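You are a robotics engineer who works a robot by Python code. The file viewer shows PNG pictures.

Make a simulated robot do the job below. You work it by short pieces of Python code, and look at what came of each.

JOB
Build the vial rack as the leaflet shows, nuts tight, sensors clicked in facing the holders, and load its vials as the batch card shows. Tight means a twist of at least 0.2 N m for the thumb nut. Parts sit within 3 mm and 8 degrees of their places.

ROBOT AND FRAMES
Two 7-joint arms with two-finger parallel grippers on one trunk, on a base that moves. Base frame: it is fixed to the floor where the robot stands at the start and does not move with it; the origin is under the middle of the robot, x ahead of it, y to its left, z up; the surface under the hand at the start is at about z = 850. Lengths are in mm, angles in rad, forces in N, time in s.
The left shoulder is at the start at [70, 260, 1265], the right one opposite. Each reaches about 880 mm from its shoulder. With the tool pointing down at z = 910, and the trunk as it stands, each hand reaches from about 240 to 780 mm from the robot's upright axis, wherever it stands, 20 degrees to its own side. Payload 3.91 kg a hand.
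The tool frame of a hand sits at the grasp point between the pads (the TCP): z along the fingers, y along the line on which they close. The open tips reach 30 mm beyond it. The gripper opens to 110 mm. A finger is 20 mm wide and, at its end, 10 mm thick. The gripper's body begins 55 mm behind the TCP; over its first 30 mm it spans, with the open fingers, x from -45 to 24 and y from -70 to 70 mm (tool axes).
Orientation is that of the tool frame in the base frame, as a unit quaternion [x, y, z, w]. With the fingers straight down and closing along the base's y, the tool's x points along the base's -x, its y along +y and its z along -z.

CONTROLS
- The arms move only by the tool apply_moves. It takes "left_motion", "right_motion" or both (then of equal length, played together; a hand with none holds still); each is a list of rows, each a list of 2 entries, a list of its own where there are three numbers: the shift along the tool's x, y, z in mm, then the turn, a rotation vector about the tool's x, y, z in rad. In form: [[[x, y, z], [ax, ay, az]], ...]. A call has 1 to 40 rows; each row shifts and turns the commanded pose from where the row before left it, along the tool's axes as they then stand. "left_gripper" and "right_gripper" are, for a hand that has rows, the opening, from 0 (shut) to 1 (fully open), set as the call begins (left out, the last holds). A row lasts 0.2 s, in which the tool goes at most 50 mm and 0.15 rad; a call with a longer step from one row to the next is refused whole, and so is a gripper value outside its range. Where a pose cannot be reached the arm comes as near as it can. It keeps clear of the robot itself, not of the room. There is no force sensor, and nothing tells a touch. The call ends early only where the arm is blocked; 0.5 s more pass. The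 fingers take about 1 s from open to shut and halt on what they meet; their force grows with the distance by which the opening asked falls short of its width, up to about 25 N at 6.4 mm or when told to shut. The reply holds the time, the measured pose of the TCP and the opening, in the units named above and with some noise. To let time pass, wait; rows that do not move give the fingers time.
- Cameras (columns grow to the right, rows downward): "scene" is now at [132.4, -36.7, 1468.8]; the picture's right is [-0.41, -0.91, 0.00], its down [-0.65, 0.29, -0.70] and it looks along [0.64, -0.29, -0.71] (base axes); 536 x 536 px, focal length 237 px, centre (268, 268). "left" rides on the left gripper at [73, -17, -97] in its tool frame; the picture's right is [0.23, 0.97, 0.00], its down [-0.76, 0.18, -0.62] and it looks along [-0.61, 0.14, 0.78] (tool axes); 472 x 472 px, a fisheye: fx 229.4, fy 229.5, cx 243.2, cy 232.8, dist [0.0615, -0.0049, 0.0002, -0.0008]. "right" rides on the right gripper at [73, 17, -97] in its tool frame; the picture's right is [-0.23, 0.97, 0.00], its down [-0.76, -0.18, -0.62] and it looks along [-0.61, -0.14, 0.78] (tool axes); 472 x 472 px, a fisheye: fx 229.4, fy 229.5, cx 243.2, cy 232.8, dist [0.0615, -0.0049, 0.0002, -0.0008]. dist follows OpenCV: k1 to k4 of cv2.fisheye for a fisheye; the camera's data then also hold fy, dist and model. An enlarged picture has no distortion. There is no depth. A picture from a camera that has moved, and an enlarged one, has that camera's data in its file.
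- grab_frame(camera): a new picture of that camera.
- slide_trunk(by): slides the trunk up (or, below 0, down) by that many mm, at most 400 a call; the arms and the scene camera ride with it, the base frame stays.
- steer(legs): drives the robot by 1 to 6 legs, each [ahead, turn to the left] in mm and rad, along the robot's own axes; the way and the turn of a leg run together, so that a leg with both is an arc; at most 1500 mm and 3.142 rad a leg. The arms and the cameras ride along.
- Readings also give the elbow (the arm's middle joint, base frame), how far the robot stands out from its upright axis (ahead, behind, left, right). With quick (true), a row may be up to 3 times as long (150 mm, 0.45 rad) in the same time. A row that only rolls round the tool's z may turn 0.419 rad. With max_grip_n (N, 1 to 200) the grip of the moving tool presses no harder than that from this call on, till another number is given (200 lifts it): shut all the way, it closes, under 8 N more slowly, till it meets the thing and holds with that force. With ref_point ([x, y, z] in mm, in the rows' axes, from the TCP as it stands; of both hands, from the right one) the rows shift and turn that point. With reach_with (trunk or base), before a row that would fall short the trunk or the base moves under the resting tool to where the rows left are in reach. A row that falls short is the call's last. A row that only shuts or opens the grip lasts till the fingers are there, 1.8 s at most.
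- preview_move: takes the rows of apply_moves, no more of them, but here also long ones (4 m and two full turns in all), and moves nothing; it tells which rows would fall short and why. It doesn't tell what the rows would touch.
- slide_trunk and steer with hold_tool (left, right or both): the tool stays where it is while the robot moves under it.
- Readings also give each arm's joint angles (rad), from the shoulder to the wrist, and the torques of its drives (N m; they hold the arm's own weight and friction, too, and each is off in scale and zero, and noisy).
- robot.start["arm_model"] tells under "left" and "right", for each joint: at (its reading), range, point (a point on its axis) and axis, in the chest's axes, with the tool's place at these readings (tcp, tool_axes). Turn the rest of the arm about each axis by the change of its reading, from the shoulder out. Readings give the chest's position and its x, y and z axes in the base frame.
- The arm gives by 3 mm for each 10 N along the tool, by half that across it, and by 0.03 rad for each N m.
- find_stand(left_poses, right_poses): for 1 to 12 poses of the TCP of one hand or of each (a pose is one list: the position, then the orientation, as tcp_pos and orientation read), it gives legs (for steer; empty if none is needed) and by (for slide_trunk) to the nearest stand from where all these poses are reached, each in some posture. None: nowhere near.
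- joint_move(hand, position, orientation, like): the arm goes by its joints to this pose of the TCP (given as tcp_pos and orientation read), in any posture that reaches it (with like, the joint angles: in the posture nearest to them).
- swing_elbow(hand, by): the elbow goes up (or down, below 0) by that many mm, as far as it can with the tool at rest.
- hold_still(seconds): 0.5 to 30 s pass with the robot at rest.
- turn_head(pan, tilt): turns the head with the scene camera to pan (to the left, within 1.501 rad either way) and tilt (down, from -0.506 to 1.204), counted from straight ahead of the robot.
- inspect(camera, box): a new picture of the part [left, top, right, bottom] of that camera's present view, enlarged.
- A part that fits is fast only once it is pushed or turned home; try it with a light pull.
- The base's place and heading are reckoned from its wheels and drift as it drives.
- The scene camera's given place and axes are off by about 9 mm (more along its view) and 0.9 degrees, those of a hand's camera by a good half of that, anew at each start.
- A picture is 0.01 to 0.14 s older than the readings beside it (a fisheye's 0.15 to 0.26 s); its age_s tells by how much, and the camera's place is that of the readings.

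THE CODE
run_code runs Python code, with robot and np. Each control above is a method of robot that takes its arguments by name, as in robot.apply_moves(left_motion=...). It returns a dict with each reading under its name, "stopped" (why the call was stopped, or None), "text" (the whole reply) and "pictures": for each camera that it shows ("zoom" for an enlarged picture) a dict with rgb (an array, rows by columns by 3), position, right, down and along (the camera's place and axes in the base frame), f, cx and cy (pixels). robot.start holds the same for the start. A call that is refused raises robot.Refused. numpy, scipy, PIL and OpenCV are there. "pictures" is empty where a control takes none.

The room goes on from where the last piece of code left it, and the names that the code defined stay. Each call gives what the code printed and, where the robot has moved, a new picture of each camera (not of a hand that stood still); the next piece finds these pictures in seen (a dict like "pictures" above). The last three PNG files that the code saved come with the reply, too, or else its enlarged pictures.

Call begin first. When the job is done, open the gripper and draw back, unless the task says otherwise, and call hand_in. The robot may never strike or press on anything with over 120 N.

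Request:
begin()

```text
The code runs in /workdir/runs/start0.
time: 0.0
left_tcp_pos: [443.0, 390.2, 1173.0]
left_orientation: [-0.001, 1.0, -0.001, 0.001]
left_gripper_width: 110.3
left_joint angles: [-0.487, 2.419, 0.489, 2.047, -1.044, 0.553, 2.616]
left_joint torques: [12.54, 9.43, 4.1, -4.12, 0.08, 0.13, 0.01]
left_elbow: [233.2, 500.7, 1511.1]
right_tcp_pos: [448.6, -440.7, 1218.5]
right_orientation: [0.0, 1.0, 0.0, 0.0]
right_gripper_width: 109.7
right_joint angles: [-0.339, 2.517, 0.227, 1.899, -0.953, 0.719, 2.423]
right_joint torques: [11.48, 11.13, 4.89, -6.46, 0.06, -0.1, 0.08]
right_elbow: [202.9, -475.7, 1547.4]
trunk travel left (down, up): [-775.0, 165.0]
robot x, y, heading: [1.3, -1.6, 0.003]
stands out: [503.0, 284.0, 582.0, 555.0]
chest position: [0.8, -1.3, 1264.1]
chest axes: [[1.0, 0.0, -0.0001], [0.0, 1.0, 0.0], [0.0001, 0.0, 1.0]]
head pan, tilt: [-0.421, 0.792]
at 0 s; pictures: scene, right, left
```

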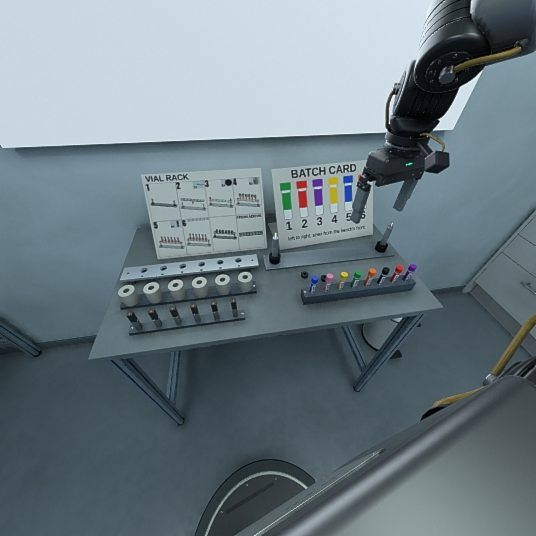

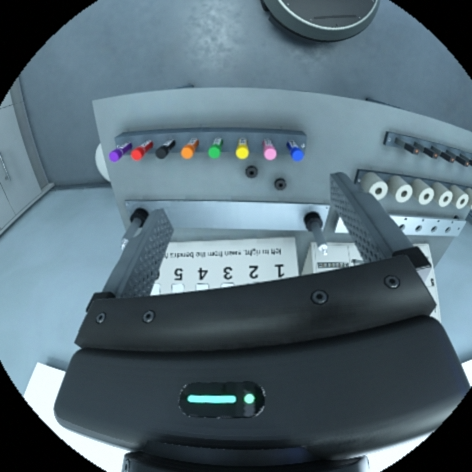

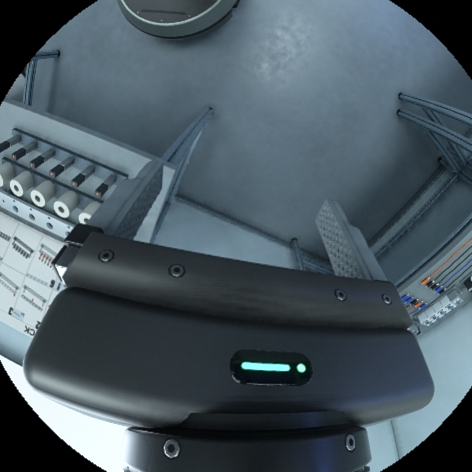

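```python
from PIL import Image
import json
def save(p,name,scale=1):
    im=Image.fromarray(p['rgb'])
    if scale!=1: im=im.resize((int(im.width*scale),int(im.height*scale)),Image.LANCZOS)
    im.save(name)
r=robot.inspect(camera='scene',box=[135,160,275,265])
print(r['text']); print(r['pictures']['zoom']['rgb'].shape)
save(r['pictures']['zoom'],'a.png')
r=robot.inspect(camera='scene',box=[265,155,400,265])
save(r['pictures']['zoom'],'b.png')
r=robot.inspect(camera='scene',box=[110,240,270,350])
save(r['pictures']['zoom'],'c.png')
print({k:v for k,v in robot.start.items() if k!='pictures'})
```

```text
3.83 times; it has an f, cx and cy of its own
(536, 536, 3)
{'stopped': None, 'text': 'time: 0.0\nleft_tcp_pos: [443.0, 390.2, 1173.0]\nleft_orientation: [-0.001, 1.0, -0.001, 0.001]\nleft_gripper_width: 110.3\nleft_joint angles: [-0.487, 2.419, 0.489, 2.047, -1.044, 0.553, 2.616]\nleft_joint torques: [12.54, 9.43, 4.1, -4.12, 0.08, 0.13, 0.01]\nleft_elbow: [233.2, 500.7, 1511.1]\nright_tcp_pos: [448.6, -440.7, 1218.5]\nright_orientation: [0.0, 1.0, 0.0, 0.0]\nright_gripper_width: 109.7\nright_joint angles: [-0.339, 2.517, 0.227, 1.899, -0.953, 0.719, 2.423]\nright_joint torques: [11.48, 11.13, 4.89, -6.46, 0.06, -0.1, 0.08]\nright_elbow: [202.9, -475.7, 1547.4]\ntrunk travel left (down, up): [-775.0, 165.0]\nrobot x, y, heading: [1.3, -1.6, 0.003]\nstands out: [503.0, 284.0, 582.0, 555.0]\nchest position: [0.8, -1.3, 1264.1]\nchest axes: [[1.0, 0.0, -0.0001], [0.0, 1.0, 0.0], [0.0001, 0.0, 1.0]]\nhead pan, tilt: [-0.421, 0.792]', 'time': 0.0, 'left_tcp_pos': [443.0, 390.2, 1173.0], 'left_orientation': [-0.001, 1.0, -0.001, 0.001], 'left_gripper_width': 110.3, 'left_joint angles': [-0.487, 2.419, 0.489, 2.047, -1.044, 0.553, 2.616], 'left_joint torques': [12.54, 9.43, 4.1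, -4.12, 0.08, 0.13, 0.01], 'left_elbow': [233.2, 500.7, 1511.1], 'right_tcp_pos': [448.6, -440.7, 1218.5], 'right_orientation': [0.0, 1.0, 0.0, 0.0], 'right_gripper_width': 109.7, 'right_joint angles': [-0.339, 2.517, 0.227, 1.899, -0.953, 0.719, 2.423], 'right_joint torques': [11.48, 11.13, 4.89, -6.46, 0.06, -0.1, 0.08], 'right_elbow': [202.9, -475.7, 1547.4], 'trunk travel left (down, up)': [-775.0, 165.0], 'robot x, y, heading': [1.3, -1.6, 0.003], 'stands out': [503.0, 284.0, 582.0, 555.0], 'chest position': [0.8, -1.3, 1264.1], 'chest axes': [[1.0, 0.0, -0.0001], [0.0, 1.0, 0.0], [0.0001, 0.0, 1.0]], 'head pan, tilt': [-0.421, 0.792], 'arm_model': {'left': {'at': [-0.48677, 2.41903, 0.48817, 2.04675, -1.04406, 0.55327, 2.61677], 'range': [[-1.15192, 2.96706], [-0.40143, 2.56563], [-2.56563, 2.56563], [0.03491, 2.51327], [-1.46608, 1.46608], [-2.00713, 2.00713], [-3.00197, 3.00197]], 'point': [[69.8, 187.8, 0.1], [69.8, 260.2, 0.1], [109.7, 335.2, 75.3], [231.3, 499.5, 246.6], [407.8, 369.9, 163.8], [443.0, 390.3, 97.8], [443.1, 390.2, 42.8]], 'axis': [[0.0, -1.0, 0.0], [0.8839, 0.0, -0.4677], [-0.3508, -0.6614, -0.663], [0.1413, 0.6625, -0.7357], [-0.736, -0.4267, -0.5256], [-0.5013, 0.8653, -0.0005], [-0.0004, 0.0003, 1.0]], 'slides': [False, False, False, False, False, False, False], 'tcp': [443.1, 390.2, -92.2], 'tool_axes': [[-1.0, -0.0003, -0.0004], [-0.0003, 1.0, -0.0003], [0.0004, -0.0003, -1.0]]}, 'right': {'at': [-0.33929, 2.51589, 0.22689, 1.89874, -0.95278, 0.71977, 2.42199], 'range': [[-1.15192, 2.96706], [-0.40143, 2.56563], [-2.56563, 2.56563], [0.03491, 2.51327], [-1.46608, 1.46608], [-2.00713, 2.00713], [-3.00197, 3.00197]], 'point': [[69.8, -187.8, 0.1], [69.8, -260.1, 0.1], [100.4, -326.6, 86.9], [201.7, -476.1, 283.1], [410.6, -407.6, 202.5], [449.1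, -441.3, 144.2], [449.1, -441.3, 89.2]], 'axis': [[0.0, -1.0, 0.0], [-0.943, 0.0, 0.3327], [0.2697, -0.5856, 0.7644], [-0.0222, 0.7898, 0.6129], [0.5654, -0.4957, 0.6593], [0.6591, 0.752, 0.0002], [0.0002, 0.0001, -1.0]], 'slides': [False, False, False, False, False, False, False], 'tcp': [449.1, -441.3, -45.8], 'tool_axes': [[-1.0, 0.0001, -0.0002], [0.0001, 1.0, 0.0001], [0.0002, 0.0001, -1.0]]}}}
at 0 s; pictures: a.png, b.png, c.png
```

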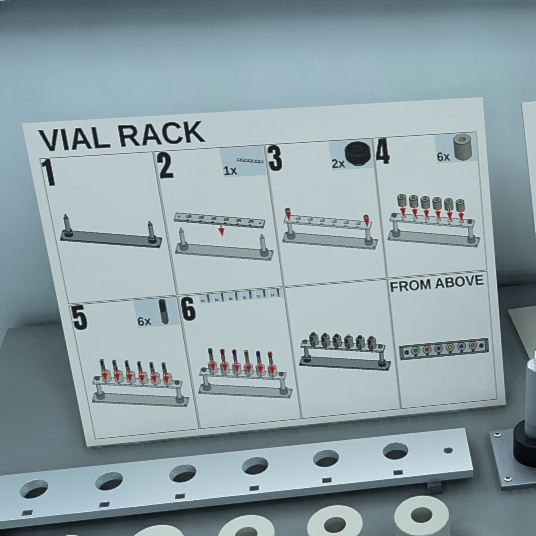

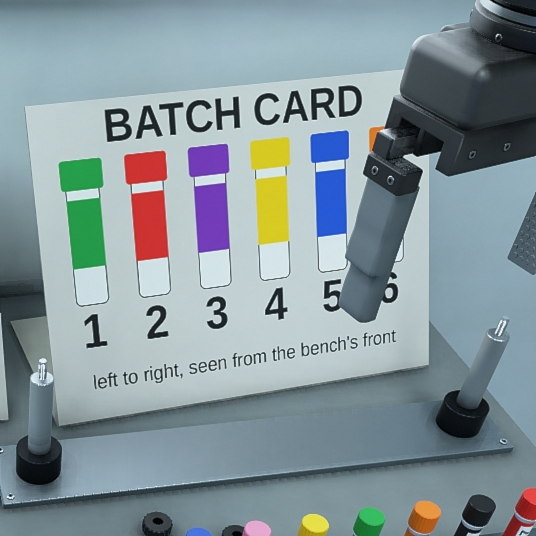

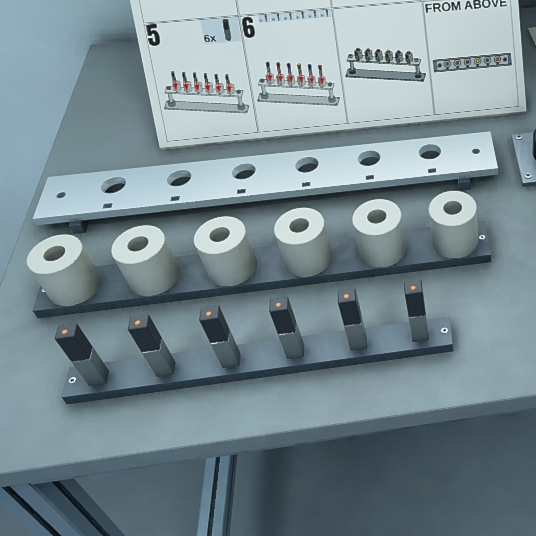

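```python
def zoom(cam,box,name,scale=1):
    r=robot.inspect(camera=cam,box=[float(b) for b in box])
    p=r['pictures']['zoom']; save(p,name,scale); return p
zoom('scene',[142,172,210,240],'a.png',1.7)
zoom('scene',[200,170,268,238],'b.png',1.7)
zoom('scene',[148,205,216,273],'c.png',1.7)
```

```text
at 0 s; pictures: a.png, b.png, c.png
```

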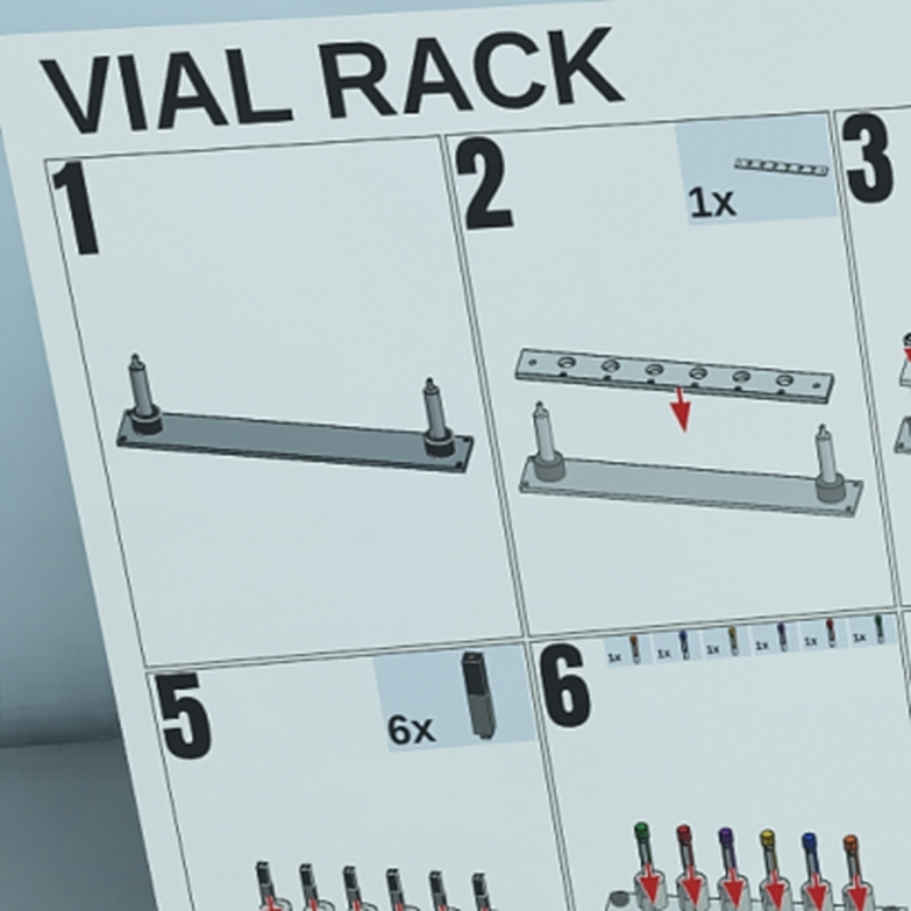

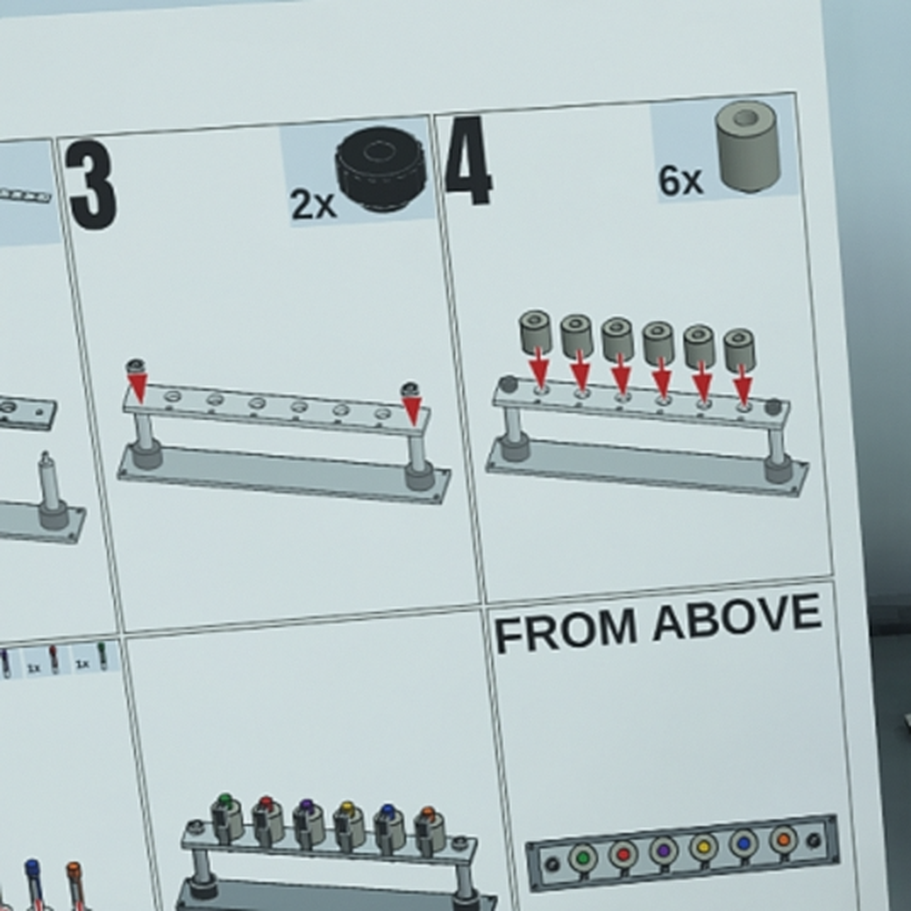

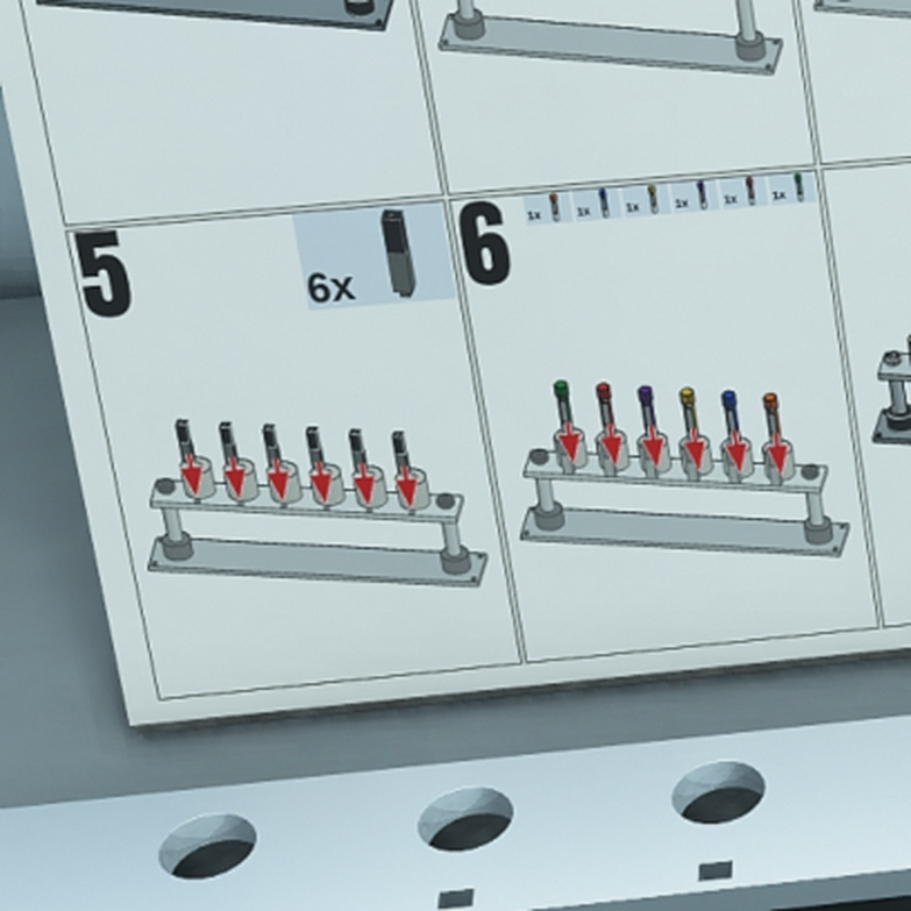

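```python
import cv2
from scipy.spatial.transform import Rotation as Rot
np.set_printoptions(precision=2,suppress=True,linewidth=150)
def camR(p): return np.array([p['right'],p['down'],p['along']],float).T
def isfish(p): return p.get('dist') is not None and p.get('model','').lower().find('fish')>=0
def ray(p,u,v):
    if isfish(p):
        K=np.array([[p['f'],0,p['cx']],[0,p.get('fy',p['f']),p['cy']],[0,0,1.]])
        x=(u-K[0,2])/K[0,0]; y=(v-K[1,2])/K[1,1]; td=np.hypot(x,y); th=td; k=p['dist']
        for i in range(20):
            th=th-(th*(1+k[0]*th**2+k[1]*th**4+k[2]*th**6+k[3]*th**8)-td)/(1+3*k[0]*th**2+5*k[1]*th**4+7*k[2]*th**6+9*k[3]*th**8)
        d=np.array([x/td*np.sin(th),y/td*np.sin(th),np.cos(th)]) if td>1e-9 else np.array([0,0,1.])
    else:
        d=np.array([(u-p['cx'])/p['f'],(v-p['cy'])/p.get('fy',p['f']),1.])
    d=camR(p)@d; return d/np.linalg.norm(d)
def onz(p,u,v,z):
    d=ray(p,u,v); o=np.array(p['position'],float); return o+d*(z-o[2])/d[2]
def proj(p,X):
    c=np.linalg.solve(camR(p),np.array(X,float)-np.array(p['position']))
    if isfish(p):
        r=np.hypot(c[0],c[1]); th=np.arctan2(r,c[2]); k=p['dist']
        td=th*(1+k[0]*th**2+k[1]*th**4+k[2]*th**6+k[3]*th**8)
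        return np.array([p['cx']+p['f']*td*c[0]/max(r,1e-9),p['cy']+p.get('fy',p['f'])*td*c[1]/max(r,1e-9)])
    return np.array([p['cx']+p['f']*c[0]/c[2],p['cy']+p.get('fy',p['f'])*c[1]/c[2]])
def tri(obs):
    A=np.zeros((3,3));b=np.zeros(3)
    for p,u,v in obs:
        d=ray(p,u,v);M=np.eye(3)-np.outer(d,d);A+=M;b+=M@np.array(p['position'])
    X=np.linalg.solve(A,b)
    return X,[np.round(proj(p,X)-[u,v],1) for p,u,v in obs]
S=robot.start['pictures']
for k in S: print(k,{a:b for a,b in S[k].items() if a!='rgb'})
s=S['scene']
for n,uv in dict(tFL=(89,359),tFR=(443,307),tBL=(137,228),postL=(275,263),postR=(382,251),nut1=(304,275),rackFL=(303,304),rackFR=(414,289),plateL=(120,281),plateR=(258,267),sensL=(129,335),sensR=(245,320),leafL=(158,259),leafR=(267,248),cardL=(280,249),cardR=(373,235)).items():
    print(n,onz(s,*uv,850))
```

```text
scene {'position': array([ 132.4,  -36.7, 1468.8]), 'right': array([-0.41, -0.91,  0.  ]), 'down': array([-0.65,  0.29, -0.7 ]), 'along': array([ 0.64, -0.29, -0.71]), 'f': 236.9, 'cx': 268.0, 'cy': 268.0, 'age_s': 0.048}
right {'position': array([ 375. , -424.8, 1315.4]), 'right': array([0.23, 0.97, 0.  ]), 'down': array([ 0.76, -0.18,  0.62]), 'along': array([ 0.61, -0.14, -0.78]), 'f': 229.4, 'cx': 243.2, 'cy': 232.8, 'fy': 229.5, 'dist': array([ 0.06, -0.  ,  0.  , -0.  ]), 'model': 'fisheye', 'age_s': 0.208}
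left {'position': array([ 371. ,  373. , 1268.7]), 'right': array([-0.23,  0.97, -0.  ]), 'down': array([0.76, 0.18, 0.62]), 'along': array([ 0.61,  0.14, -0.78]), 'f': 229.4, 'cx': 243.2, 'cy': 232.8, 'fy': 229.5, 'dist': array([ 0.06, -0.  ,  0.  , -0.  ]), 'model': 'fisheye', 'age_s': 0.197}
tFL [573.61 287.72 850.  ]
tFR [ 306.49 -719.73  850.  ]
tBL [1151.03  139.64  850.  ]
postL [ 703.15 -320.64  850.  ]
postR [ 592.23 -735.5   850.  ]
nut1 [ 605.44 -388.82  850.  ]
rackFL [ 496.91 -322.03  850.  ]
rackFR [ 397.9  -695.12  850.  ]
plateL [841.98 210.33 850.  ]
plateR [ 709.59 -254.41  850.  ]
sensL [606.01 188.32 850.  ]
sensR [ 516.97 -132.67  850.  ]
leafL [904.93  77.23 850.  ]
leafR [ 794.14 -328.2   850.  ]
cardL [ 767.42 -373.02  850.  ]
cardR [ 687.62 -774.31  850.  ]
at 0 s; pictures: none, as the robot has not moved
```

```python
zoom('scene',[295,235,425,320],'a.png',1.7)
zoom('scene',[120,290,190,345],'b.png',1.7)
zoom('right',[100,110,320,220],'c.png',1.9)
```

```text
at 0 s; pictures: a.png, b.png, c.png
```

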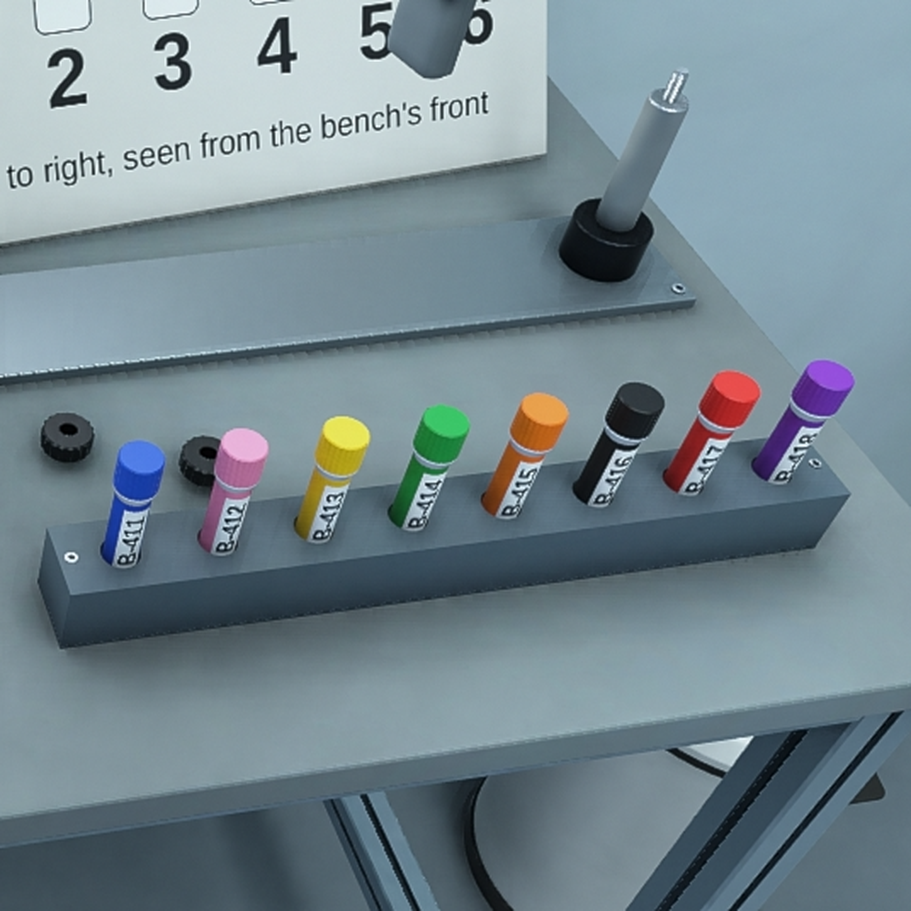

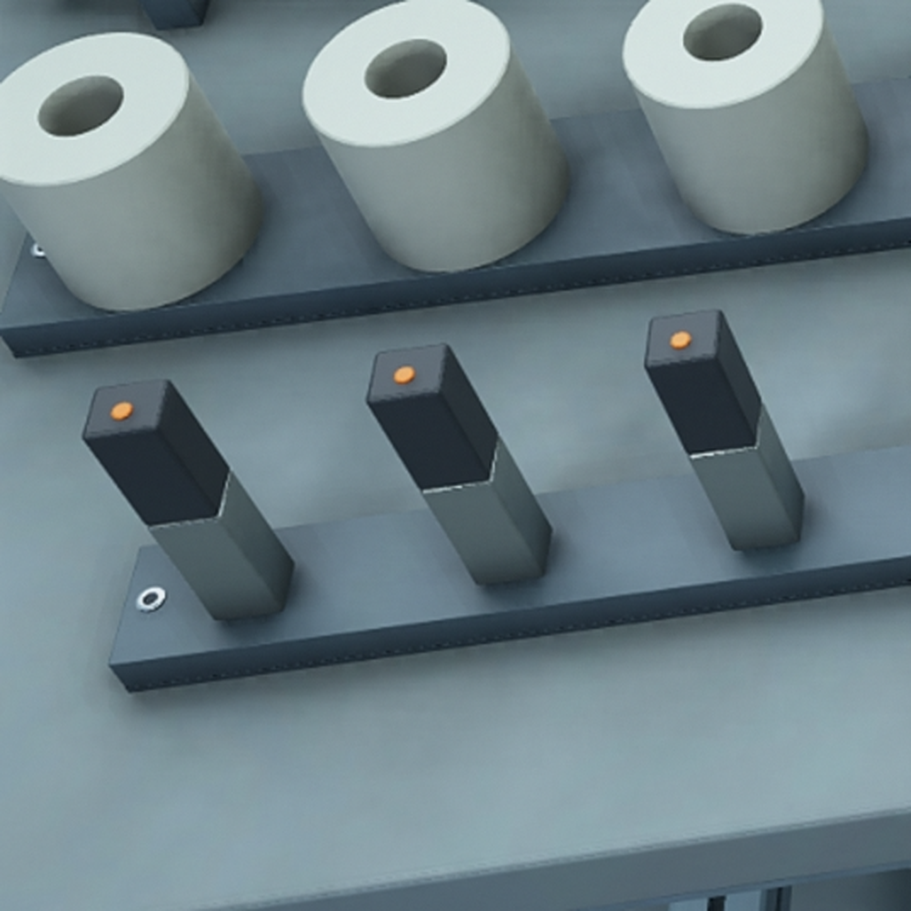

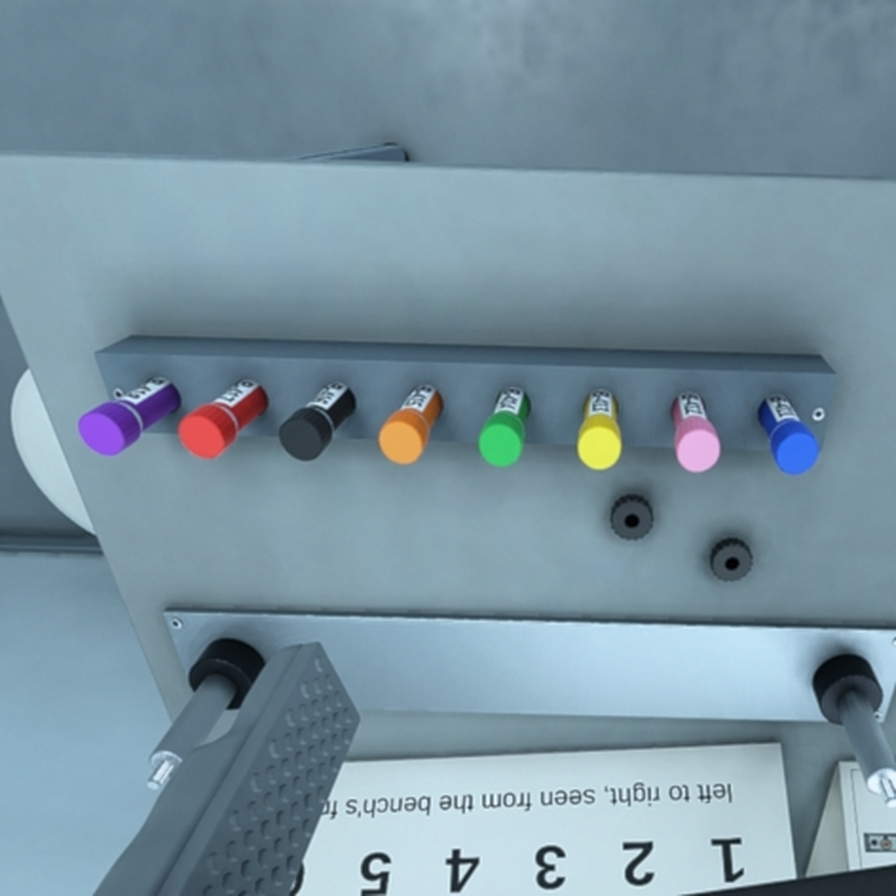

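```python
from scipy.optimize import least_squares
AM=robot.start['arm_model']
def fk(hand,q,full=False):
    m=AM[hand]; R=np.eye(3); t=np.zeros(3); pts=[]
    for i in range(7):
        a=np.array(m['axis'][i]); a=a/np.linalg.norm(a); p=np.array(m['point'][i])
        pts.append(R@p+t)
        Ri=Rot.from_rotvec(a*(q[i]-m['at'][i])).as_matrix()
        t=t+R@(p-Ri@p); R=R@Ri
    P=R@np.array(m['tcp'])+t; T=R@np.array(m['tool_axes']).T
    return (P,T,pts) if full else (P,T)
def Rdown(yaw):
    return Rot.from_euler('z',yaw).as_matrix()@np.diag([-1.,1,-1])
def ik(hand,P,T,q0=None,marg=0.08):
    m=AM[hand]; rg=np.array(m['range']); q0=np.array(m['at'] if q0 is None else q0)
    lo=rg[:,0]+marg; hi=rg[:,1]-marg; lo[3]=0.35
    def f(q):
        p,t=fk(hand,q); return np.r_[p-P,300*Rot.from_matrix(t@T.T).as_rotvec(),0.3*(q-q0)]
    r=least_squares(f,np.clip(q0,lo+1e-3,hi-1e-3),bounds=(lo,hi),max_nfev=60)
    return r.x,np.linalg.norm(r.fun[:6])
for hand,sg in (('left',1),('right',-1)):
  if hand=='left':
    for zc in (-250,-200):
      print('z',zc)
      for x in (300,400,500,600):
        print(x,[ (y,int(ik(hand,np.array([x,y,zc]),Rdown(0))[1])) for y in (-300,-200,-100,0,200,600,700,800)])
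r=robot.turn_head(pan=-0.3,tilt=1.2)
save(r['pictures']['scene'],'a.png',1.5)
```

```text
z -250
300 [(-300, 464), (-200, 382), (-100, 304), (0, 230), (200, 106), (600, 0), (700, 0), (800, 0)]
400 [(-300, 457), (-200, 374), (-100, 294), (0, 216), (200, 73), (600, 0), (700, 0), (800, 0)]
500 [(-300, 462), (-200, 379), (-100, 298), (0, 219), (200, 72), (600, 0), (700, 0), (800, 37)]
600 [(-300, 479), (-200, 397), (-100, 318), (0, 243), (200, 114), (600, 21), (700, 52), (800, 97)]
z -200
300 [(-300, 457), (-200, 377), (-100, 301), (0, 231), (200, 114), (600, 0), (700, 0), (800, 0)]
400 [(-300, 449), (-200, 366), (-100, 286), (0, 210), (200, 71), (600, 0), (700, 0), (800, 0)]
500 [(-300, 452), (-200, 369), (-100, 288), (0, 208), (200, 58), (600, 0), (700, 0), (800, 22)]
600 [(-300, 468), (-200, 386), (-100, 307), (0, 231), (200, 101), (600, 10), (700, 34), (800, 83)]
Traceback (most recent call last):
  File "code5", line 29, in <module>
    save(r['pictures']['scene'],'a.png',1.5)
         ~~~~~~~~~~~~~^^^^^^^^^
KeyError: 'scene'
at 1 s; pictures: scene
```

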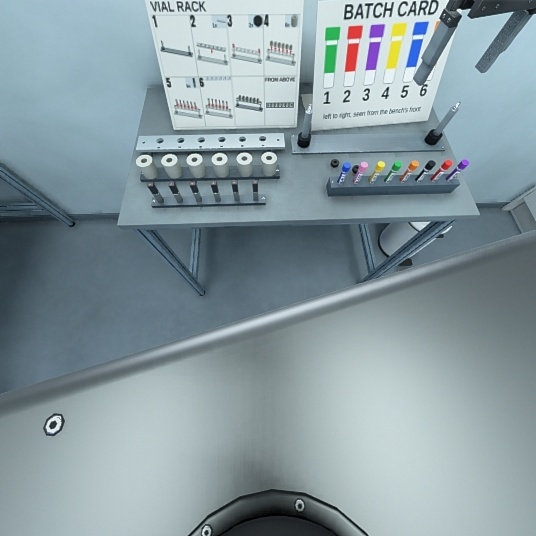

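```python
rng=np.random.default_rng(0)
def ikm(hand,P,T,n=8):
    rg=np.array(AM[hand]['range']); best=None
    for i in range(n):
        q0=rng.uniform(rg[:,0],rg[:,1])
        q,e=ik(hand,P,T,q0)
        if best is None or e<best[1]: best=(q,e)
        if e<1.5: break
    return best
import time; t0=time.time()
for x in (400,500):
    for y in (-200,-100,0,100,200,400):
        q,e=ikm('left',np.array([x,y,-250]),Rdown(0)); print(x,y,q,round(e,1),fk('left',q,True)[2][3])
print(time.time()-t0)
print(robot.preview_move(left_motion=[[[0,-400,150],[0,0,0]]])['text'])
print(robot.preview_move(right_motion=[[[0,400,200],[0,0,0]]])['text'])
```

```text
400 -200 [ 1.65 -0.32 -1.61  1.46 -1.39  0.07 -2.92] 57.7 [417.9  111.32  27.65]
400 -100 [ 1.98 -0.32 -2.    1.68 -0.97  0.33 -2.69] 0.0 [395.82 114.   128.28]
400 0 [ 1.68  0.   -1.74  1.54 -1.39  0.27  2.92] 101.8 [446.34 229.86  37.41]
400 100 [ 1.66  0.36 -1.71  1.88 -1.39  0.17  2.92] 92.1 [433.68 364.32  29.17]
400 200 [ 1.7   0.66 -1.73  2.12 -1.39  0.12  2.92] 62.0 [386.4  466.67  35.19]
400 400 [-0.86  2.21  0.55  2.22 -1.01  0.09  2.68] 0.0 [267.83 553.74 136.96]
500 -200 [ 1.61 -0.32 -1.61  1.07 -1.39  0.08  2.92] 69.1 [418.71 111.32  13.96]
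500 -100 [ 1.97 -0.32 -2.18  1.39 -0.87  0.49 -2.92] 11.1 [399.38 116.55 121.9 ]
500 0 [ 1.72 -0.04 -1.79  1.37 -1.39  0.24  2.92] 32.7 [443.66 216.39  49.19]
500 100 [ 1.72  0.25 -1.77  1.66 -1.39  0.17  2.92] 26.8 [440.47 325.05  50.03]
500 200 [ 1.75  0.5  -1.8   1.87 -1.39  0.11  2.92] 3.5 [411.72 415.61  55.2 ]
500 400 [ 1.83  0.92 -1.94  1.79 -1.39  0.12  2.43] 0.0 [316.72 543.14  55.5 ]
12.362326383590698
left hand would fall short: row 1 (row 1: joint 7 at its end (1 is at the shoulder); short by 289.0 mm and 0.0 rad; another posture of the arm reaches the last pose; with reach_with the robot looks for a place from which the rows are in reach)
right hand would fall short: row 1 (row 1: joint 5, 7 at its end (1 is at the shoulder); short by 229.0 mm and 0.0 rad; another posture of the arm reaches the last pose; with reach_with the robot looks for a place from which the rows are in reach)
at 1 s; pictures: scene
```

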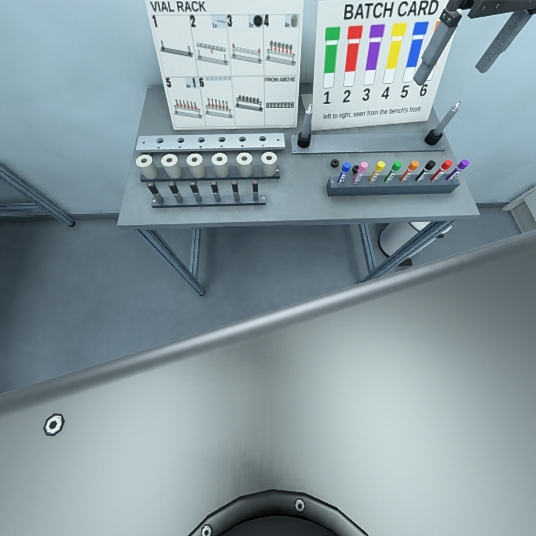

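```python
s=robot.grab_frame(camera='scene')['pictures']['scene']
zs1=zoom('scene',[280,85,480,215],'a.png',1.8)
zr1=zoom('right',[100,120,340,270],'b.png',1.8)
zs2=zoom('scene',[120,105,300,225],'c.png',1.8)
print({k:v for k,v in zr1.items() if k!='rgb'},zr1['rgb'].shape, zs1['rgb'].shape)
```

```text
{'position': array([ 375. , -424.8, 1315.4]), 'right': array([0.23, 0.97, 0.  ]), 'down': array([ 0.76, -0.18,  0.62]), 'along': array([ 0.61, -0.14, -0.78]), 'f': 381.8, 'cx': 289.4, 'cy': 314.8, 'age_s': 0.208} (472, 472, 3) (536, 536, 3)
at 1 s; pictures: a.png, b.png, c.png
```

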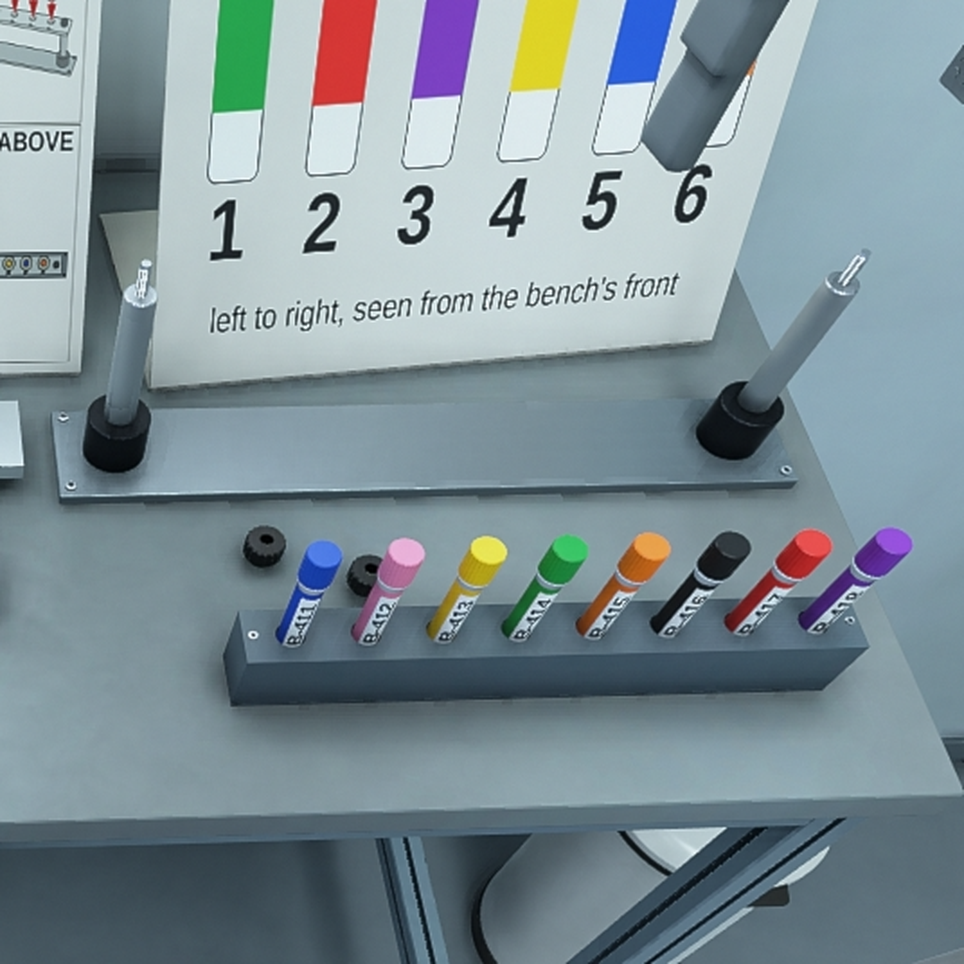

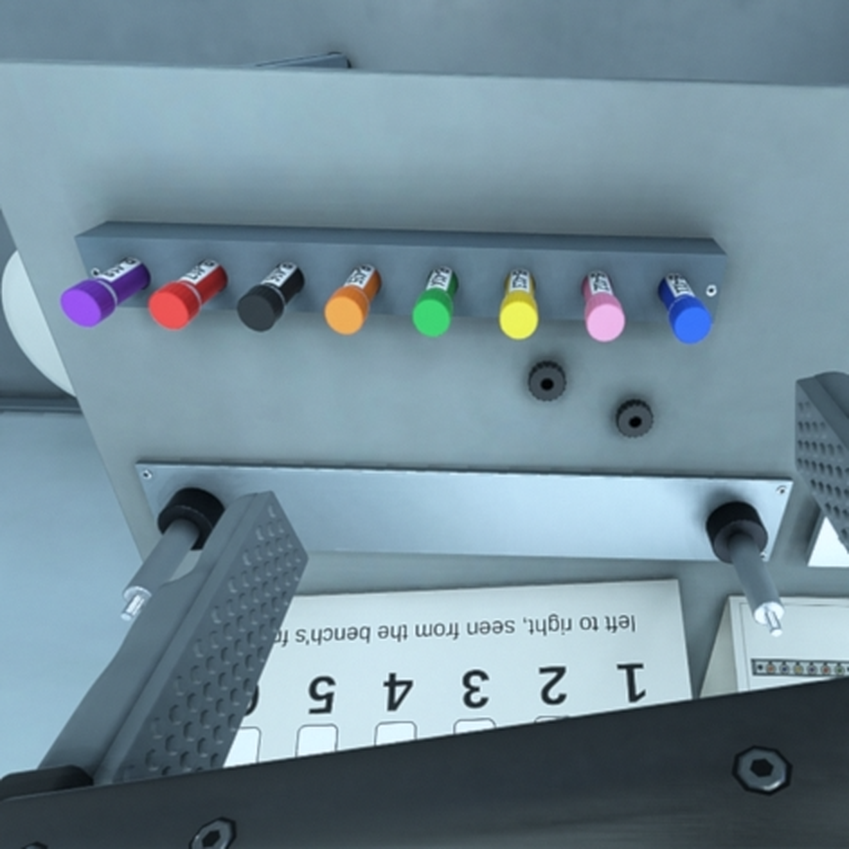

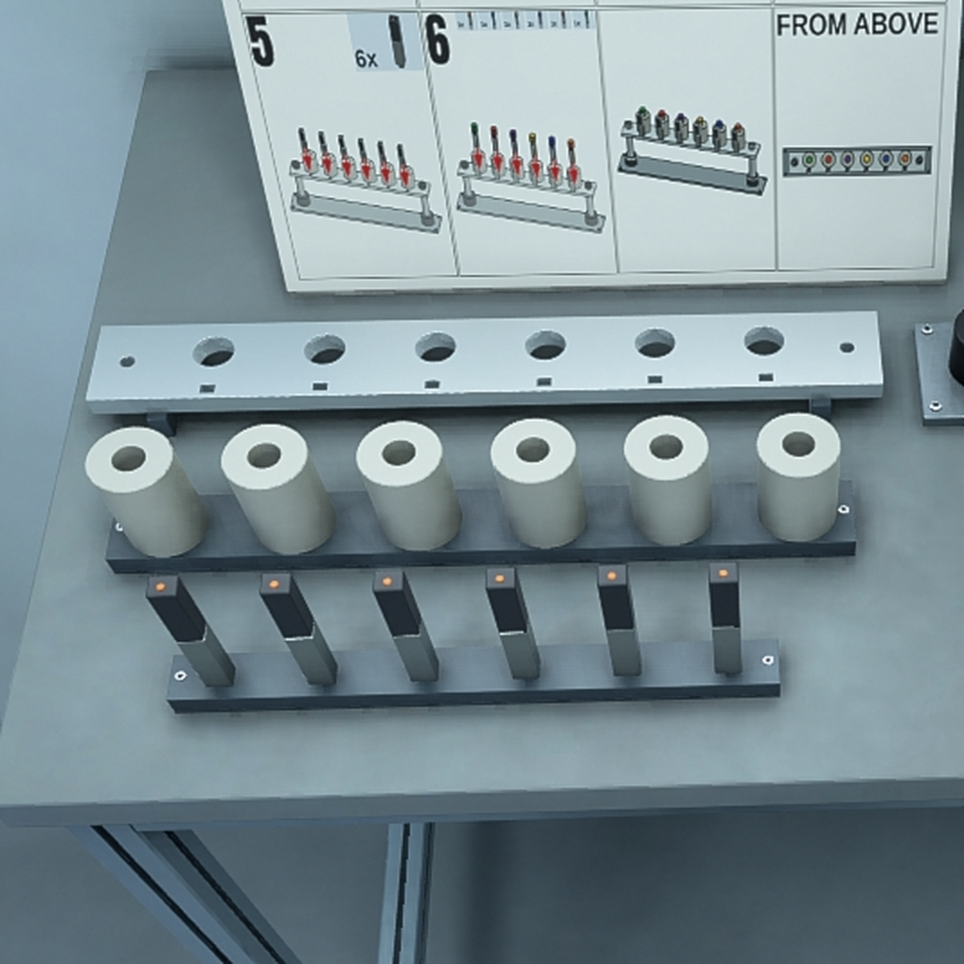

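```python
def T2(a,b): 
    return tri([(zs1,a[0]/1.8,a[1]/1.8),(zr1,b[0]/1.8,b[1]/1.8)])
pts=dict(studL=((145,263),(776,632)),studR=((866,252),(126,618)),shL=((140,297),(769,615)),shR=((842,285),(137,599)),
 scrL=((70,485),(782,489)),scrR=((786,470),(146,474)),nut1=((266,539),(635,421)),blue=((323,553),(691,324)),purple=((893,540),(80,306)),rscr=((253,635),(712,291)),cardL=((151,388),(678,579)))
M={}
for k,(a,b) in pts.items():
    M[k],e=T2(a,b); print(k,M[k],e)
d=M['scrL']-M['scrR']; hd=np.arctan2(d[1],d[0])-np.pi/2; print(hd)
Rb=Rot.from_euler('z',hd).as_matrix()
for k in M: print(k,Rb.T@M[k])
for k,(uv,z) in dict(plL=((127,361),880),plR=((847,347),880),h1=((128,458),925),h6=((798,443),925),s1=((160,586),935),s6=((723,573),935),edge=((400,800),850),leaf=((600,287),850)).items():
    print(k,Rb.T@onz(zs2,uv[0]/1.8,uv[1]/1.8,z))
```

```text
studL [ 723.56 -332.47  979.15] [array([-1.2, -4.9]), array([-1.5, -3.6])]
studR [ 629.89 -776.24  955.63] [array([-4. , -2.9]), array([-3.8, -2.7])]
shL [ 724.1  -332.31  959.84] [array([-1.7, -6.1]), array([-2. , -4.5])]
shR [ 631.48 -779.46  932.9 ] [array([-3.8, -2.7]), array([-3.5, -2.5])]
scrL [ 701.37 -291.34  849.73] [array([-1.6, -3.5]), array([-1.5, -2.8])]
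scrR [ 586.12 -795.24  824.4 ] [array([-3.4, -1.6]), array([-3. , -1.8])]
nut1 [ 614.15 -397.62  853.29] [array([-2.1, -3.4]), array([-1.9, -3. ])]
blue [ 518.04 -366.22  942.05] [array([-2.2, -3.1]), array([-2.2, -3.3])]
purple [ 437.97 -692.39  928.41] [array([-3.1, -0.6]), array([-3.1, -1.5])]
rscr [ 524.   -342.6   879.33] [array([-2.8, -3.8]), array([-2.6, -4. ])]
cardL [ 776.15 -379.61  846.88] [array([-1.7, -4.6]), array([-1.6, -3.3])]
-0.22486113141835729
studL [ 779.48 -162.77  979.15]
studR [ 787.12 -616.25  955.63]
shL [ 779.97 -162.49  959.84]
shR [ 789.38 -619.03  932.9 ]
scrL [ 748.68 -127.62  849.73]
scrR [ 748.68 -644.53  824.4 ]
nut1 [ 687.35 -250.67  853.29]
blue [ 586.65 -241.49  942.05]
purple [ 581.33 -577.31  928.41]
rscr [ 587.2  -217.14  879.33]
cardL [ 841.26 -196.99  846.88]
plL [780.61 351.63 880.  ]
plR [759.66 -74.73 880.  ]
h1 [656.88 315.47 925.  ]
h6 [640.64 -36.13 925.  ]
s1 [562.23 284.5  935.  ]
s6 [549.33   8.08 935.  ]
edge [485.64 188.84 850.  ]
leaf [858.71  74.41 850.  ]
at 1 s; pictures: none, as the robot has not moved
```

```python
def rod(a,t):
    K=np.array([[0,-a[2],a[1]],[a[2],0,-a[0]],[-a[1],a[0],0]]); return np.eye(3)+np.sin(t)*K+(1-np.cos(t))*K@K
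AX={h:np.array(AM[h]['axis'])/np.linalg.norm(AM[h]['axis'],axis=1)[:,None] for h in AM}
PT={h:np.array(AM[h]['point']) for h in AM}; AT={h:np.array(AM[h]['at']) for h in AM}; RG={h:np.array(AM[h]['range']) for h in AM}
def fkj(h,q):
    R=np.eye(3);t=np.zeros(3);ps=[];ax=[]
    for i in range(7):
        ps.append(R@PT[h][i]+t);ax.append(R@AX[h][i])
        Ri=rod(AX[h][i],q[i]-AT[h][i]); t=t+R@(PT[h][i]-Ri@PT[h][i]);R=R@Ri
    P=R@np.array(AM[h]['tcp'])+t;T=R@np.array(AM[h]['tool_axes']).T
    ps=np.array(ps);ax=np.array(ax)
    return P,T,np.vstack([np.cross(ax,P-ps).T,300*ax.T]),ps
def ik2(h,P,T,q0,it=40):
    q=np.array(q0,float); lo,hi=RG[h][:,0].copy(),RG[h][:,1].copy(); lo[3]=0.2
    for k in range(it):
        p,t,J,ps=fkj(h,q); E=T@t.T
        e=np.r_[P-p,300*Rot.from_matrix(E).as_rotvec()]
        Jp=J.T@np.linalg.inv(J@J.T+25*np.eye(6))
        g=np.exp(-4*np.clip(q-lo,-.3,9))-np.exp(-4*np.clip(hi-q,-.3,9)); g[6]=0
        dq=Jp@e+(np.eye(7)-Jp@J)@g*(0.5 if k<it-5 else 0)
        q=q+dq*min(1,0.3/max(1e-9,abs(dq).max()))
    mg=np.minimum(q-lo,hi-q)[:6].min()
    return q,np.linalg.norm(e),mg
qB=np.array([1.9,0.4,-2.0,1.6,-1.0,0.3,0]); qA=AT['left'].copy()
print(np.array(AM['right']['range']))
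for nm,q0 in (('B',qB),('A',qA)):
  for zc in (-380,-280,-180):
    print(nm,'z',zc)
    for x in (200,300,400,500,600,650):
        row=[]
        for y in (-200,-100,0,100,200,300,400,500,600,700,800):
            q,e,mg=ik2('left',np.array([x,y,zc]),Rdown(np.pi),q0,25)
            row.append('%5.2f/%4.1f'%(mg,q[6]) if e<2 else '    --    ')
        print(x,' '.join(row))
```

```text
[[-1.15  2.97]
 [-0.4   2.57]
 [-2.57  2.57]
 [ 0.03  2.51]
 [-1.47  1.47]
 [-2.01  2.01]
 [-3.    3.  ]]
B z -380
200 -0.32/ 0.6 -0.14/ 0.9 -0.01/ 1.1 -0.03/ 1.2 -0.20/ 1.1 -0.21/ 0.4 -0.08/-0.5  0.17/-1.0  0.48/-1.4  0.49/-1.7  0.45/-2.0
300 -0.22/ 0.4  0.00/ 0.6  0.20/ 0.7  0.20/ 0.6  0.06/ 0.4  0.05/-0.0  0.16/-0.5  0.30/-1.0  0.33/-1.3  0.35/-1.7  0.37/-2.0
400 -0.20/ 0.0  0.08/ 0.3  0.31/ 0.3  0.40/ 0.2  0.38/ 0.0  0.36/-0.3  0.33/-0.6  0.32/-1.0  0.32/-1.3  0.34/-1.7  0.13/-1.8
500 -0.36/ 0.1  0.05/-0.1  0.32/-0.0  0.41/-0.1  0.40/-0.3  0.39/-0.5  0.37/-0.8  0.36/-1.1  0.35/-1.4  0.32/-1.7     --    
600     --     -0.22/-0.0  0.18/-0.4  0.38/-0.4  0.39/-0.6  0.39/-0.7  0.38/-1.0  0.37/-1.3  0.08/-1.4     --         --    
650     --         --     -0.12/-0.3  0.32/-0.6  0.38/-0.7  0.38/-0.9  0.38/-1.1  0.09/-1.2     --         --         --    
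B z -280
200 -0.33/ 0.9 -0.15/ 1.1 -0.02/ 1.2 -0.22/ 1.3 -0.40/ 1.0 -0.47/ 0.6 -0.35/-0.1 -0.00/-0.9  0.34/-1.3  0.45/-1.6  0.30/-2.0
300 -0.21/ 0.6  0.01/ 0.7  0.21/ 0.8  0.03/ 0.7 -0.12/ 0.5 -0.14/ 0.2 -0.03/-0.3 -0.05/-0.8 -0.02/-1.3 -0.03/-1.7 -0.00/-2.2
400 -0.18/ 0.2  0.09/ 0.4  0.33/ 0.4  0.35/ 0.3  0.23/ 0.2  0.22/-0.1  0.22/-0.5  0.13/-0.9  0.07/-1.3  0.08/-1.7  0.06/-2.1
500 -0.30/ 0.1  0.07/ 0.0  0.33/ 0.1  0.42/ 0.0  0.39/-0.2  0.33/-0.4  0.28/-0.7  0.23/-1.0  0.20/-1.4  0.20/-1.8     --    
600     --     -0.13/-0.1  0.22/-0.3  0.38/-0.3  0.36/-0.5  0.33/-0.7  0.30/-0.9  0.26/-1.2  0.14/-1.5     --         --    
650     --     -0.54/ 0.5  0.06/-0.4  0.35/-0.5  0.34/-0.6  0.32/-0.8  0.29/-1.1  0.17/-1.3 -0.39/-1.1     --         --    
B z -180
200 -0.24/ 1.0 -0.05/ 1.1  0.02/ 1.2 -0.26/ 1.2 -0.47/ 0.9 -0.57/ 0.6 -0.49/-0.0 -0.05/-0.9  0.29/-1.3  0.38/-1.6  0.47/-1.9
300 -0.16/ 0.7  0.07/ 0.8  0.23/ 0.8 -0.02/ 0.8 -0.17/ 0.6 -0.21/ 0.2 -0.09/-0.3 -0.31/-0.8 -0.40/-1.3 -0.45/-1.7 -0.24/-2.3
400 -0.16/ 0.3  0.12/ 0.4  0.37/ 0.5  0.31/ 0.4  0.19/ 0.2  0.17/-0.1  0.14/-0.5 -0.01/-0.9 -0.11/-1.3 -0.11/-1.7 -0.37/-2.1
500 -0.26/ 0.2  0.08/ 0.1  0.34/ 0.1  0.43/ 0.0  0.37/-0.1  0.29/-0.4  0.20/-0.7  0.12/-1.0  0.06/-1.4  0.03/-1.9 -0.68/-1.0
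600     --     -0.11/-0.1  0.21/-0.2  0.37/-0.3  0.34/-0.4  0.28/-0.6  0.22/-0.9  0.16/-1.2 -0.08/-1.6 -0.65/-0.9     --    
650     --     -0.38/ 0.3  0.06/-0.3  0.28/-0.5  0.30/-0.6  0.26/-0.8  0.20/-1.1 -0.01/-1.4 -0.52/-1.1     --         --    
A z -380
200 -1.48/ 7.3 -1.30/ 7.3 -1.16/ 7.4 -1.03/ 7.4 -0.83/ 7.1 -0.35/ 6.2 -0.04/ 5.6  0.17/ 5.2  0.46/ 5.0  0.74/ 4.7  0.70/ 4.4
300 -1.36/ 7.0 -1.11/ 7.0 -0.89/ 7.0 -0.64/ 6.9 -0.32/ 6.7 -0.17/ 6.2  0.01/ 5.8  0.27/ 5.4  0.58/ 5.0  0.55/ 4.7  0.09/ 4.8
400 -1.32/ 6.8 -1.02/ 6.7 -0.76/ 6.7 -0.49/ 6.5 -0.23/ 6.3 -0.12/ 6.1 -0.01/ 5.8  0.08/ 5.5  0.12/ 5.2  0.03/ 5.1 -0.31/ 5.2
500 -1.37/ 6.9 -1.04/ 6.5 -0.75/ 6.4 -0.49/ 6.3 -0.26/ 6.1 -0.15/ 5.9 -0.09/ 5.7 -0.06/ 5.5 -0.09/ 5.4 -0.25/ 5.4     --    
600     --     -1.16/ 6.7 -0.88/ 6.3 -0.61/ 6.1 -0.38/ 5.9 -0.24/ 5.8 -0.21/ 5.7 -0.22/ 5.6 -0.34/ 5.6     --         --    
650     --         --     -0.97/ 6.5 -0.73/ 6.1 -0.50/ 5.9 -0.32/ 5.7 -0.29/ 5.7 -0.34/ 5.7     --         --         --    
A z -280
200 -1.35/ 7.3 -1.17/ 7.4 -1.03/ 7.5 -0.95/ 7.6 -0.90/ 7.1 -0.39/ 6.3 -0.24/ 5.7  0.01/ 5.3  0.33/ 5.0  0.55/ 4.7  0.62/ 4.5
300 -1.24/ 7.0 -1.00/ 7.0 -0.78/ 7.1 -0.54/ 7.0 -0.25/ 6.8 -0.12/ 6.4 -0.00/ 5.9  0.22/ 5.5  0.51/ 5.1  0.60/ 4.8  0.61/ 4.6
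400 -1.21/ 6.7 -0.92/ 6.7 -0.66/ 6.7 -0.40/ 6.6 -0.15/ 6.4  0.07/ 6.2  0.27/ 5.8  0.42/ 5.5  0.50/ 5.2  0.41/ 4.9  0.11/ 5.0
500 -1.29/ 6.7 -0.95/ 6.5 -0.66/ 6.4 -0.40/ 6.3 -0.19/ 6.2 -0.01/ 6.0  0.13/ 5.7  0.19/ 5.4  0.18/ 5.2  0.05/ 5.1     --    
600     --     -1.11/ 6.6 -0.80/ 6.2 -0.53/ 6.0 -0.30/ 5.9 -0.15/ 5.7 -0.04/ 5.6 -0.01/ 5.4 -0.08/ 5.4     --         --    
650     --     -1.13/ 6.9 -0.92/ 6.3 -0.65/ 6.0 -0.42/ 5.8 -0.26/ 5.6 -0.16/ 5.5 -0.12/ 5.5 -0.28/ 5.8     --         --    
A z -180
200 -1.22/ 7.3 -1.03/ 7.4 -0.86/ 7.5 -0.70/ 7.6 -0.52/ 7.4 -0.53/ 6.7 -0.32/ 5.9 -0.05/ 5.4  0.29/ 5.0  0.36/ 4.7  0.46/ 4.5
300 -1.15/ 7.0 -0.91/ 7.1 -0.67/ 7.1 -0.42/ 7.1 -0.18/ 6.9 -0.19/ 6.4 -0.06/ 5.9  0.17/ 5.5  0.41/ 5.1  0.43/ 4.8  0.48/ 4.6
400 -1.14/ 6.7 -0.86/ 6.7 -0.60/ 6.7 -0.33/ 6.7 -0.09/ 6.5  0.12/ 6.2  0.27/ 5.8  0.37/ 5.5  0.40/ 5.2  0.40/ 4.9  0.35/ 4.8
500 -1.24/ 6.7 -0.90/ 6.4 -0.62/ 6.4 -0.36/ 6.3 -0.15/ 6.2  0.02/ 5.9  0.15/ 5.7  0.23/ 5.4  0.26/ 5.1  0.22/ 5.0 -0.22/ 5.4
600     --     -1.08/ 6.5 -0.78/ 6.1 -0.51/ 6.0 -0.28/ 5.8 -0.13/ 5.7 -0.03/ 5.5  0.02/ 5.3  0.00/ 5.2 -0.21/ 5.6     --    
650     --     -1.11/ 6.9 -0.91/ 6.3 -0.65/ 5.9 -0.42/ 5.7 -0.26/ 5.5 -0.17/ 5.4 -0.14/ 5.4 -0.07/ 5.7     --         --
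at 1 s; pictures: none, as the robot has not moved
```

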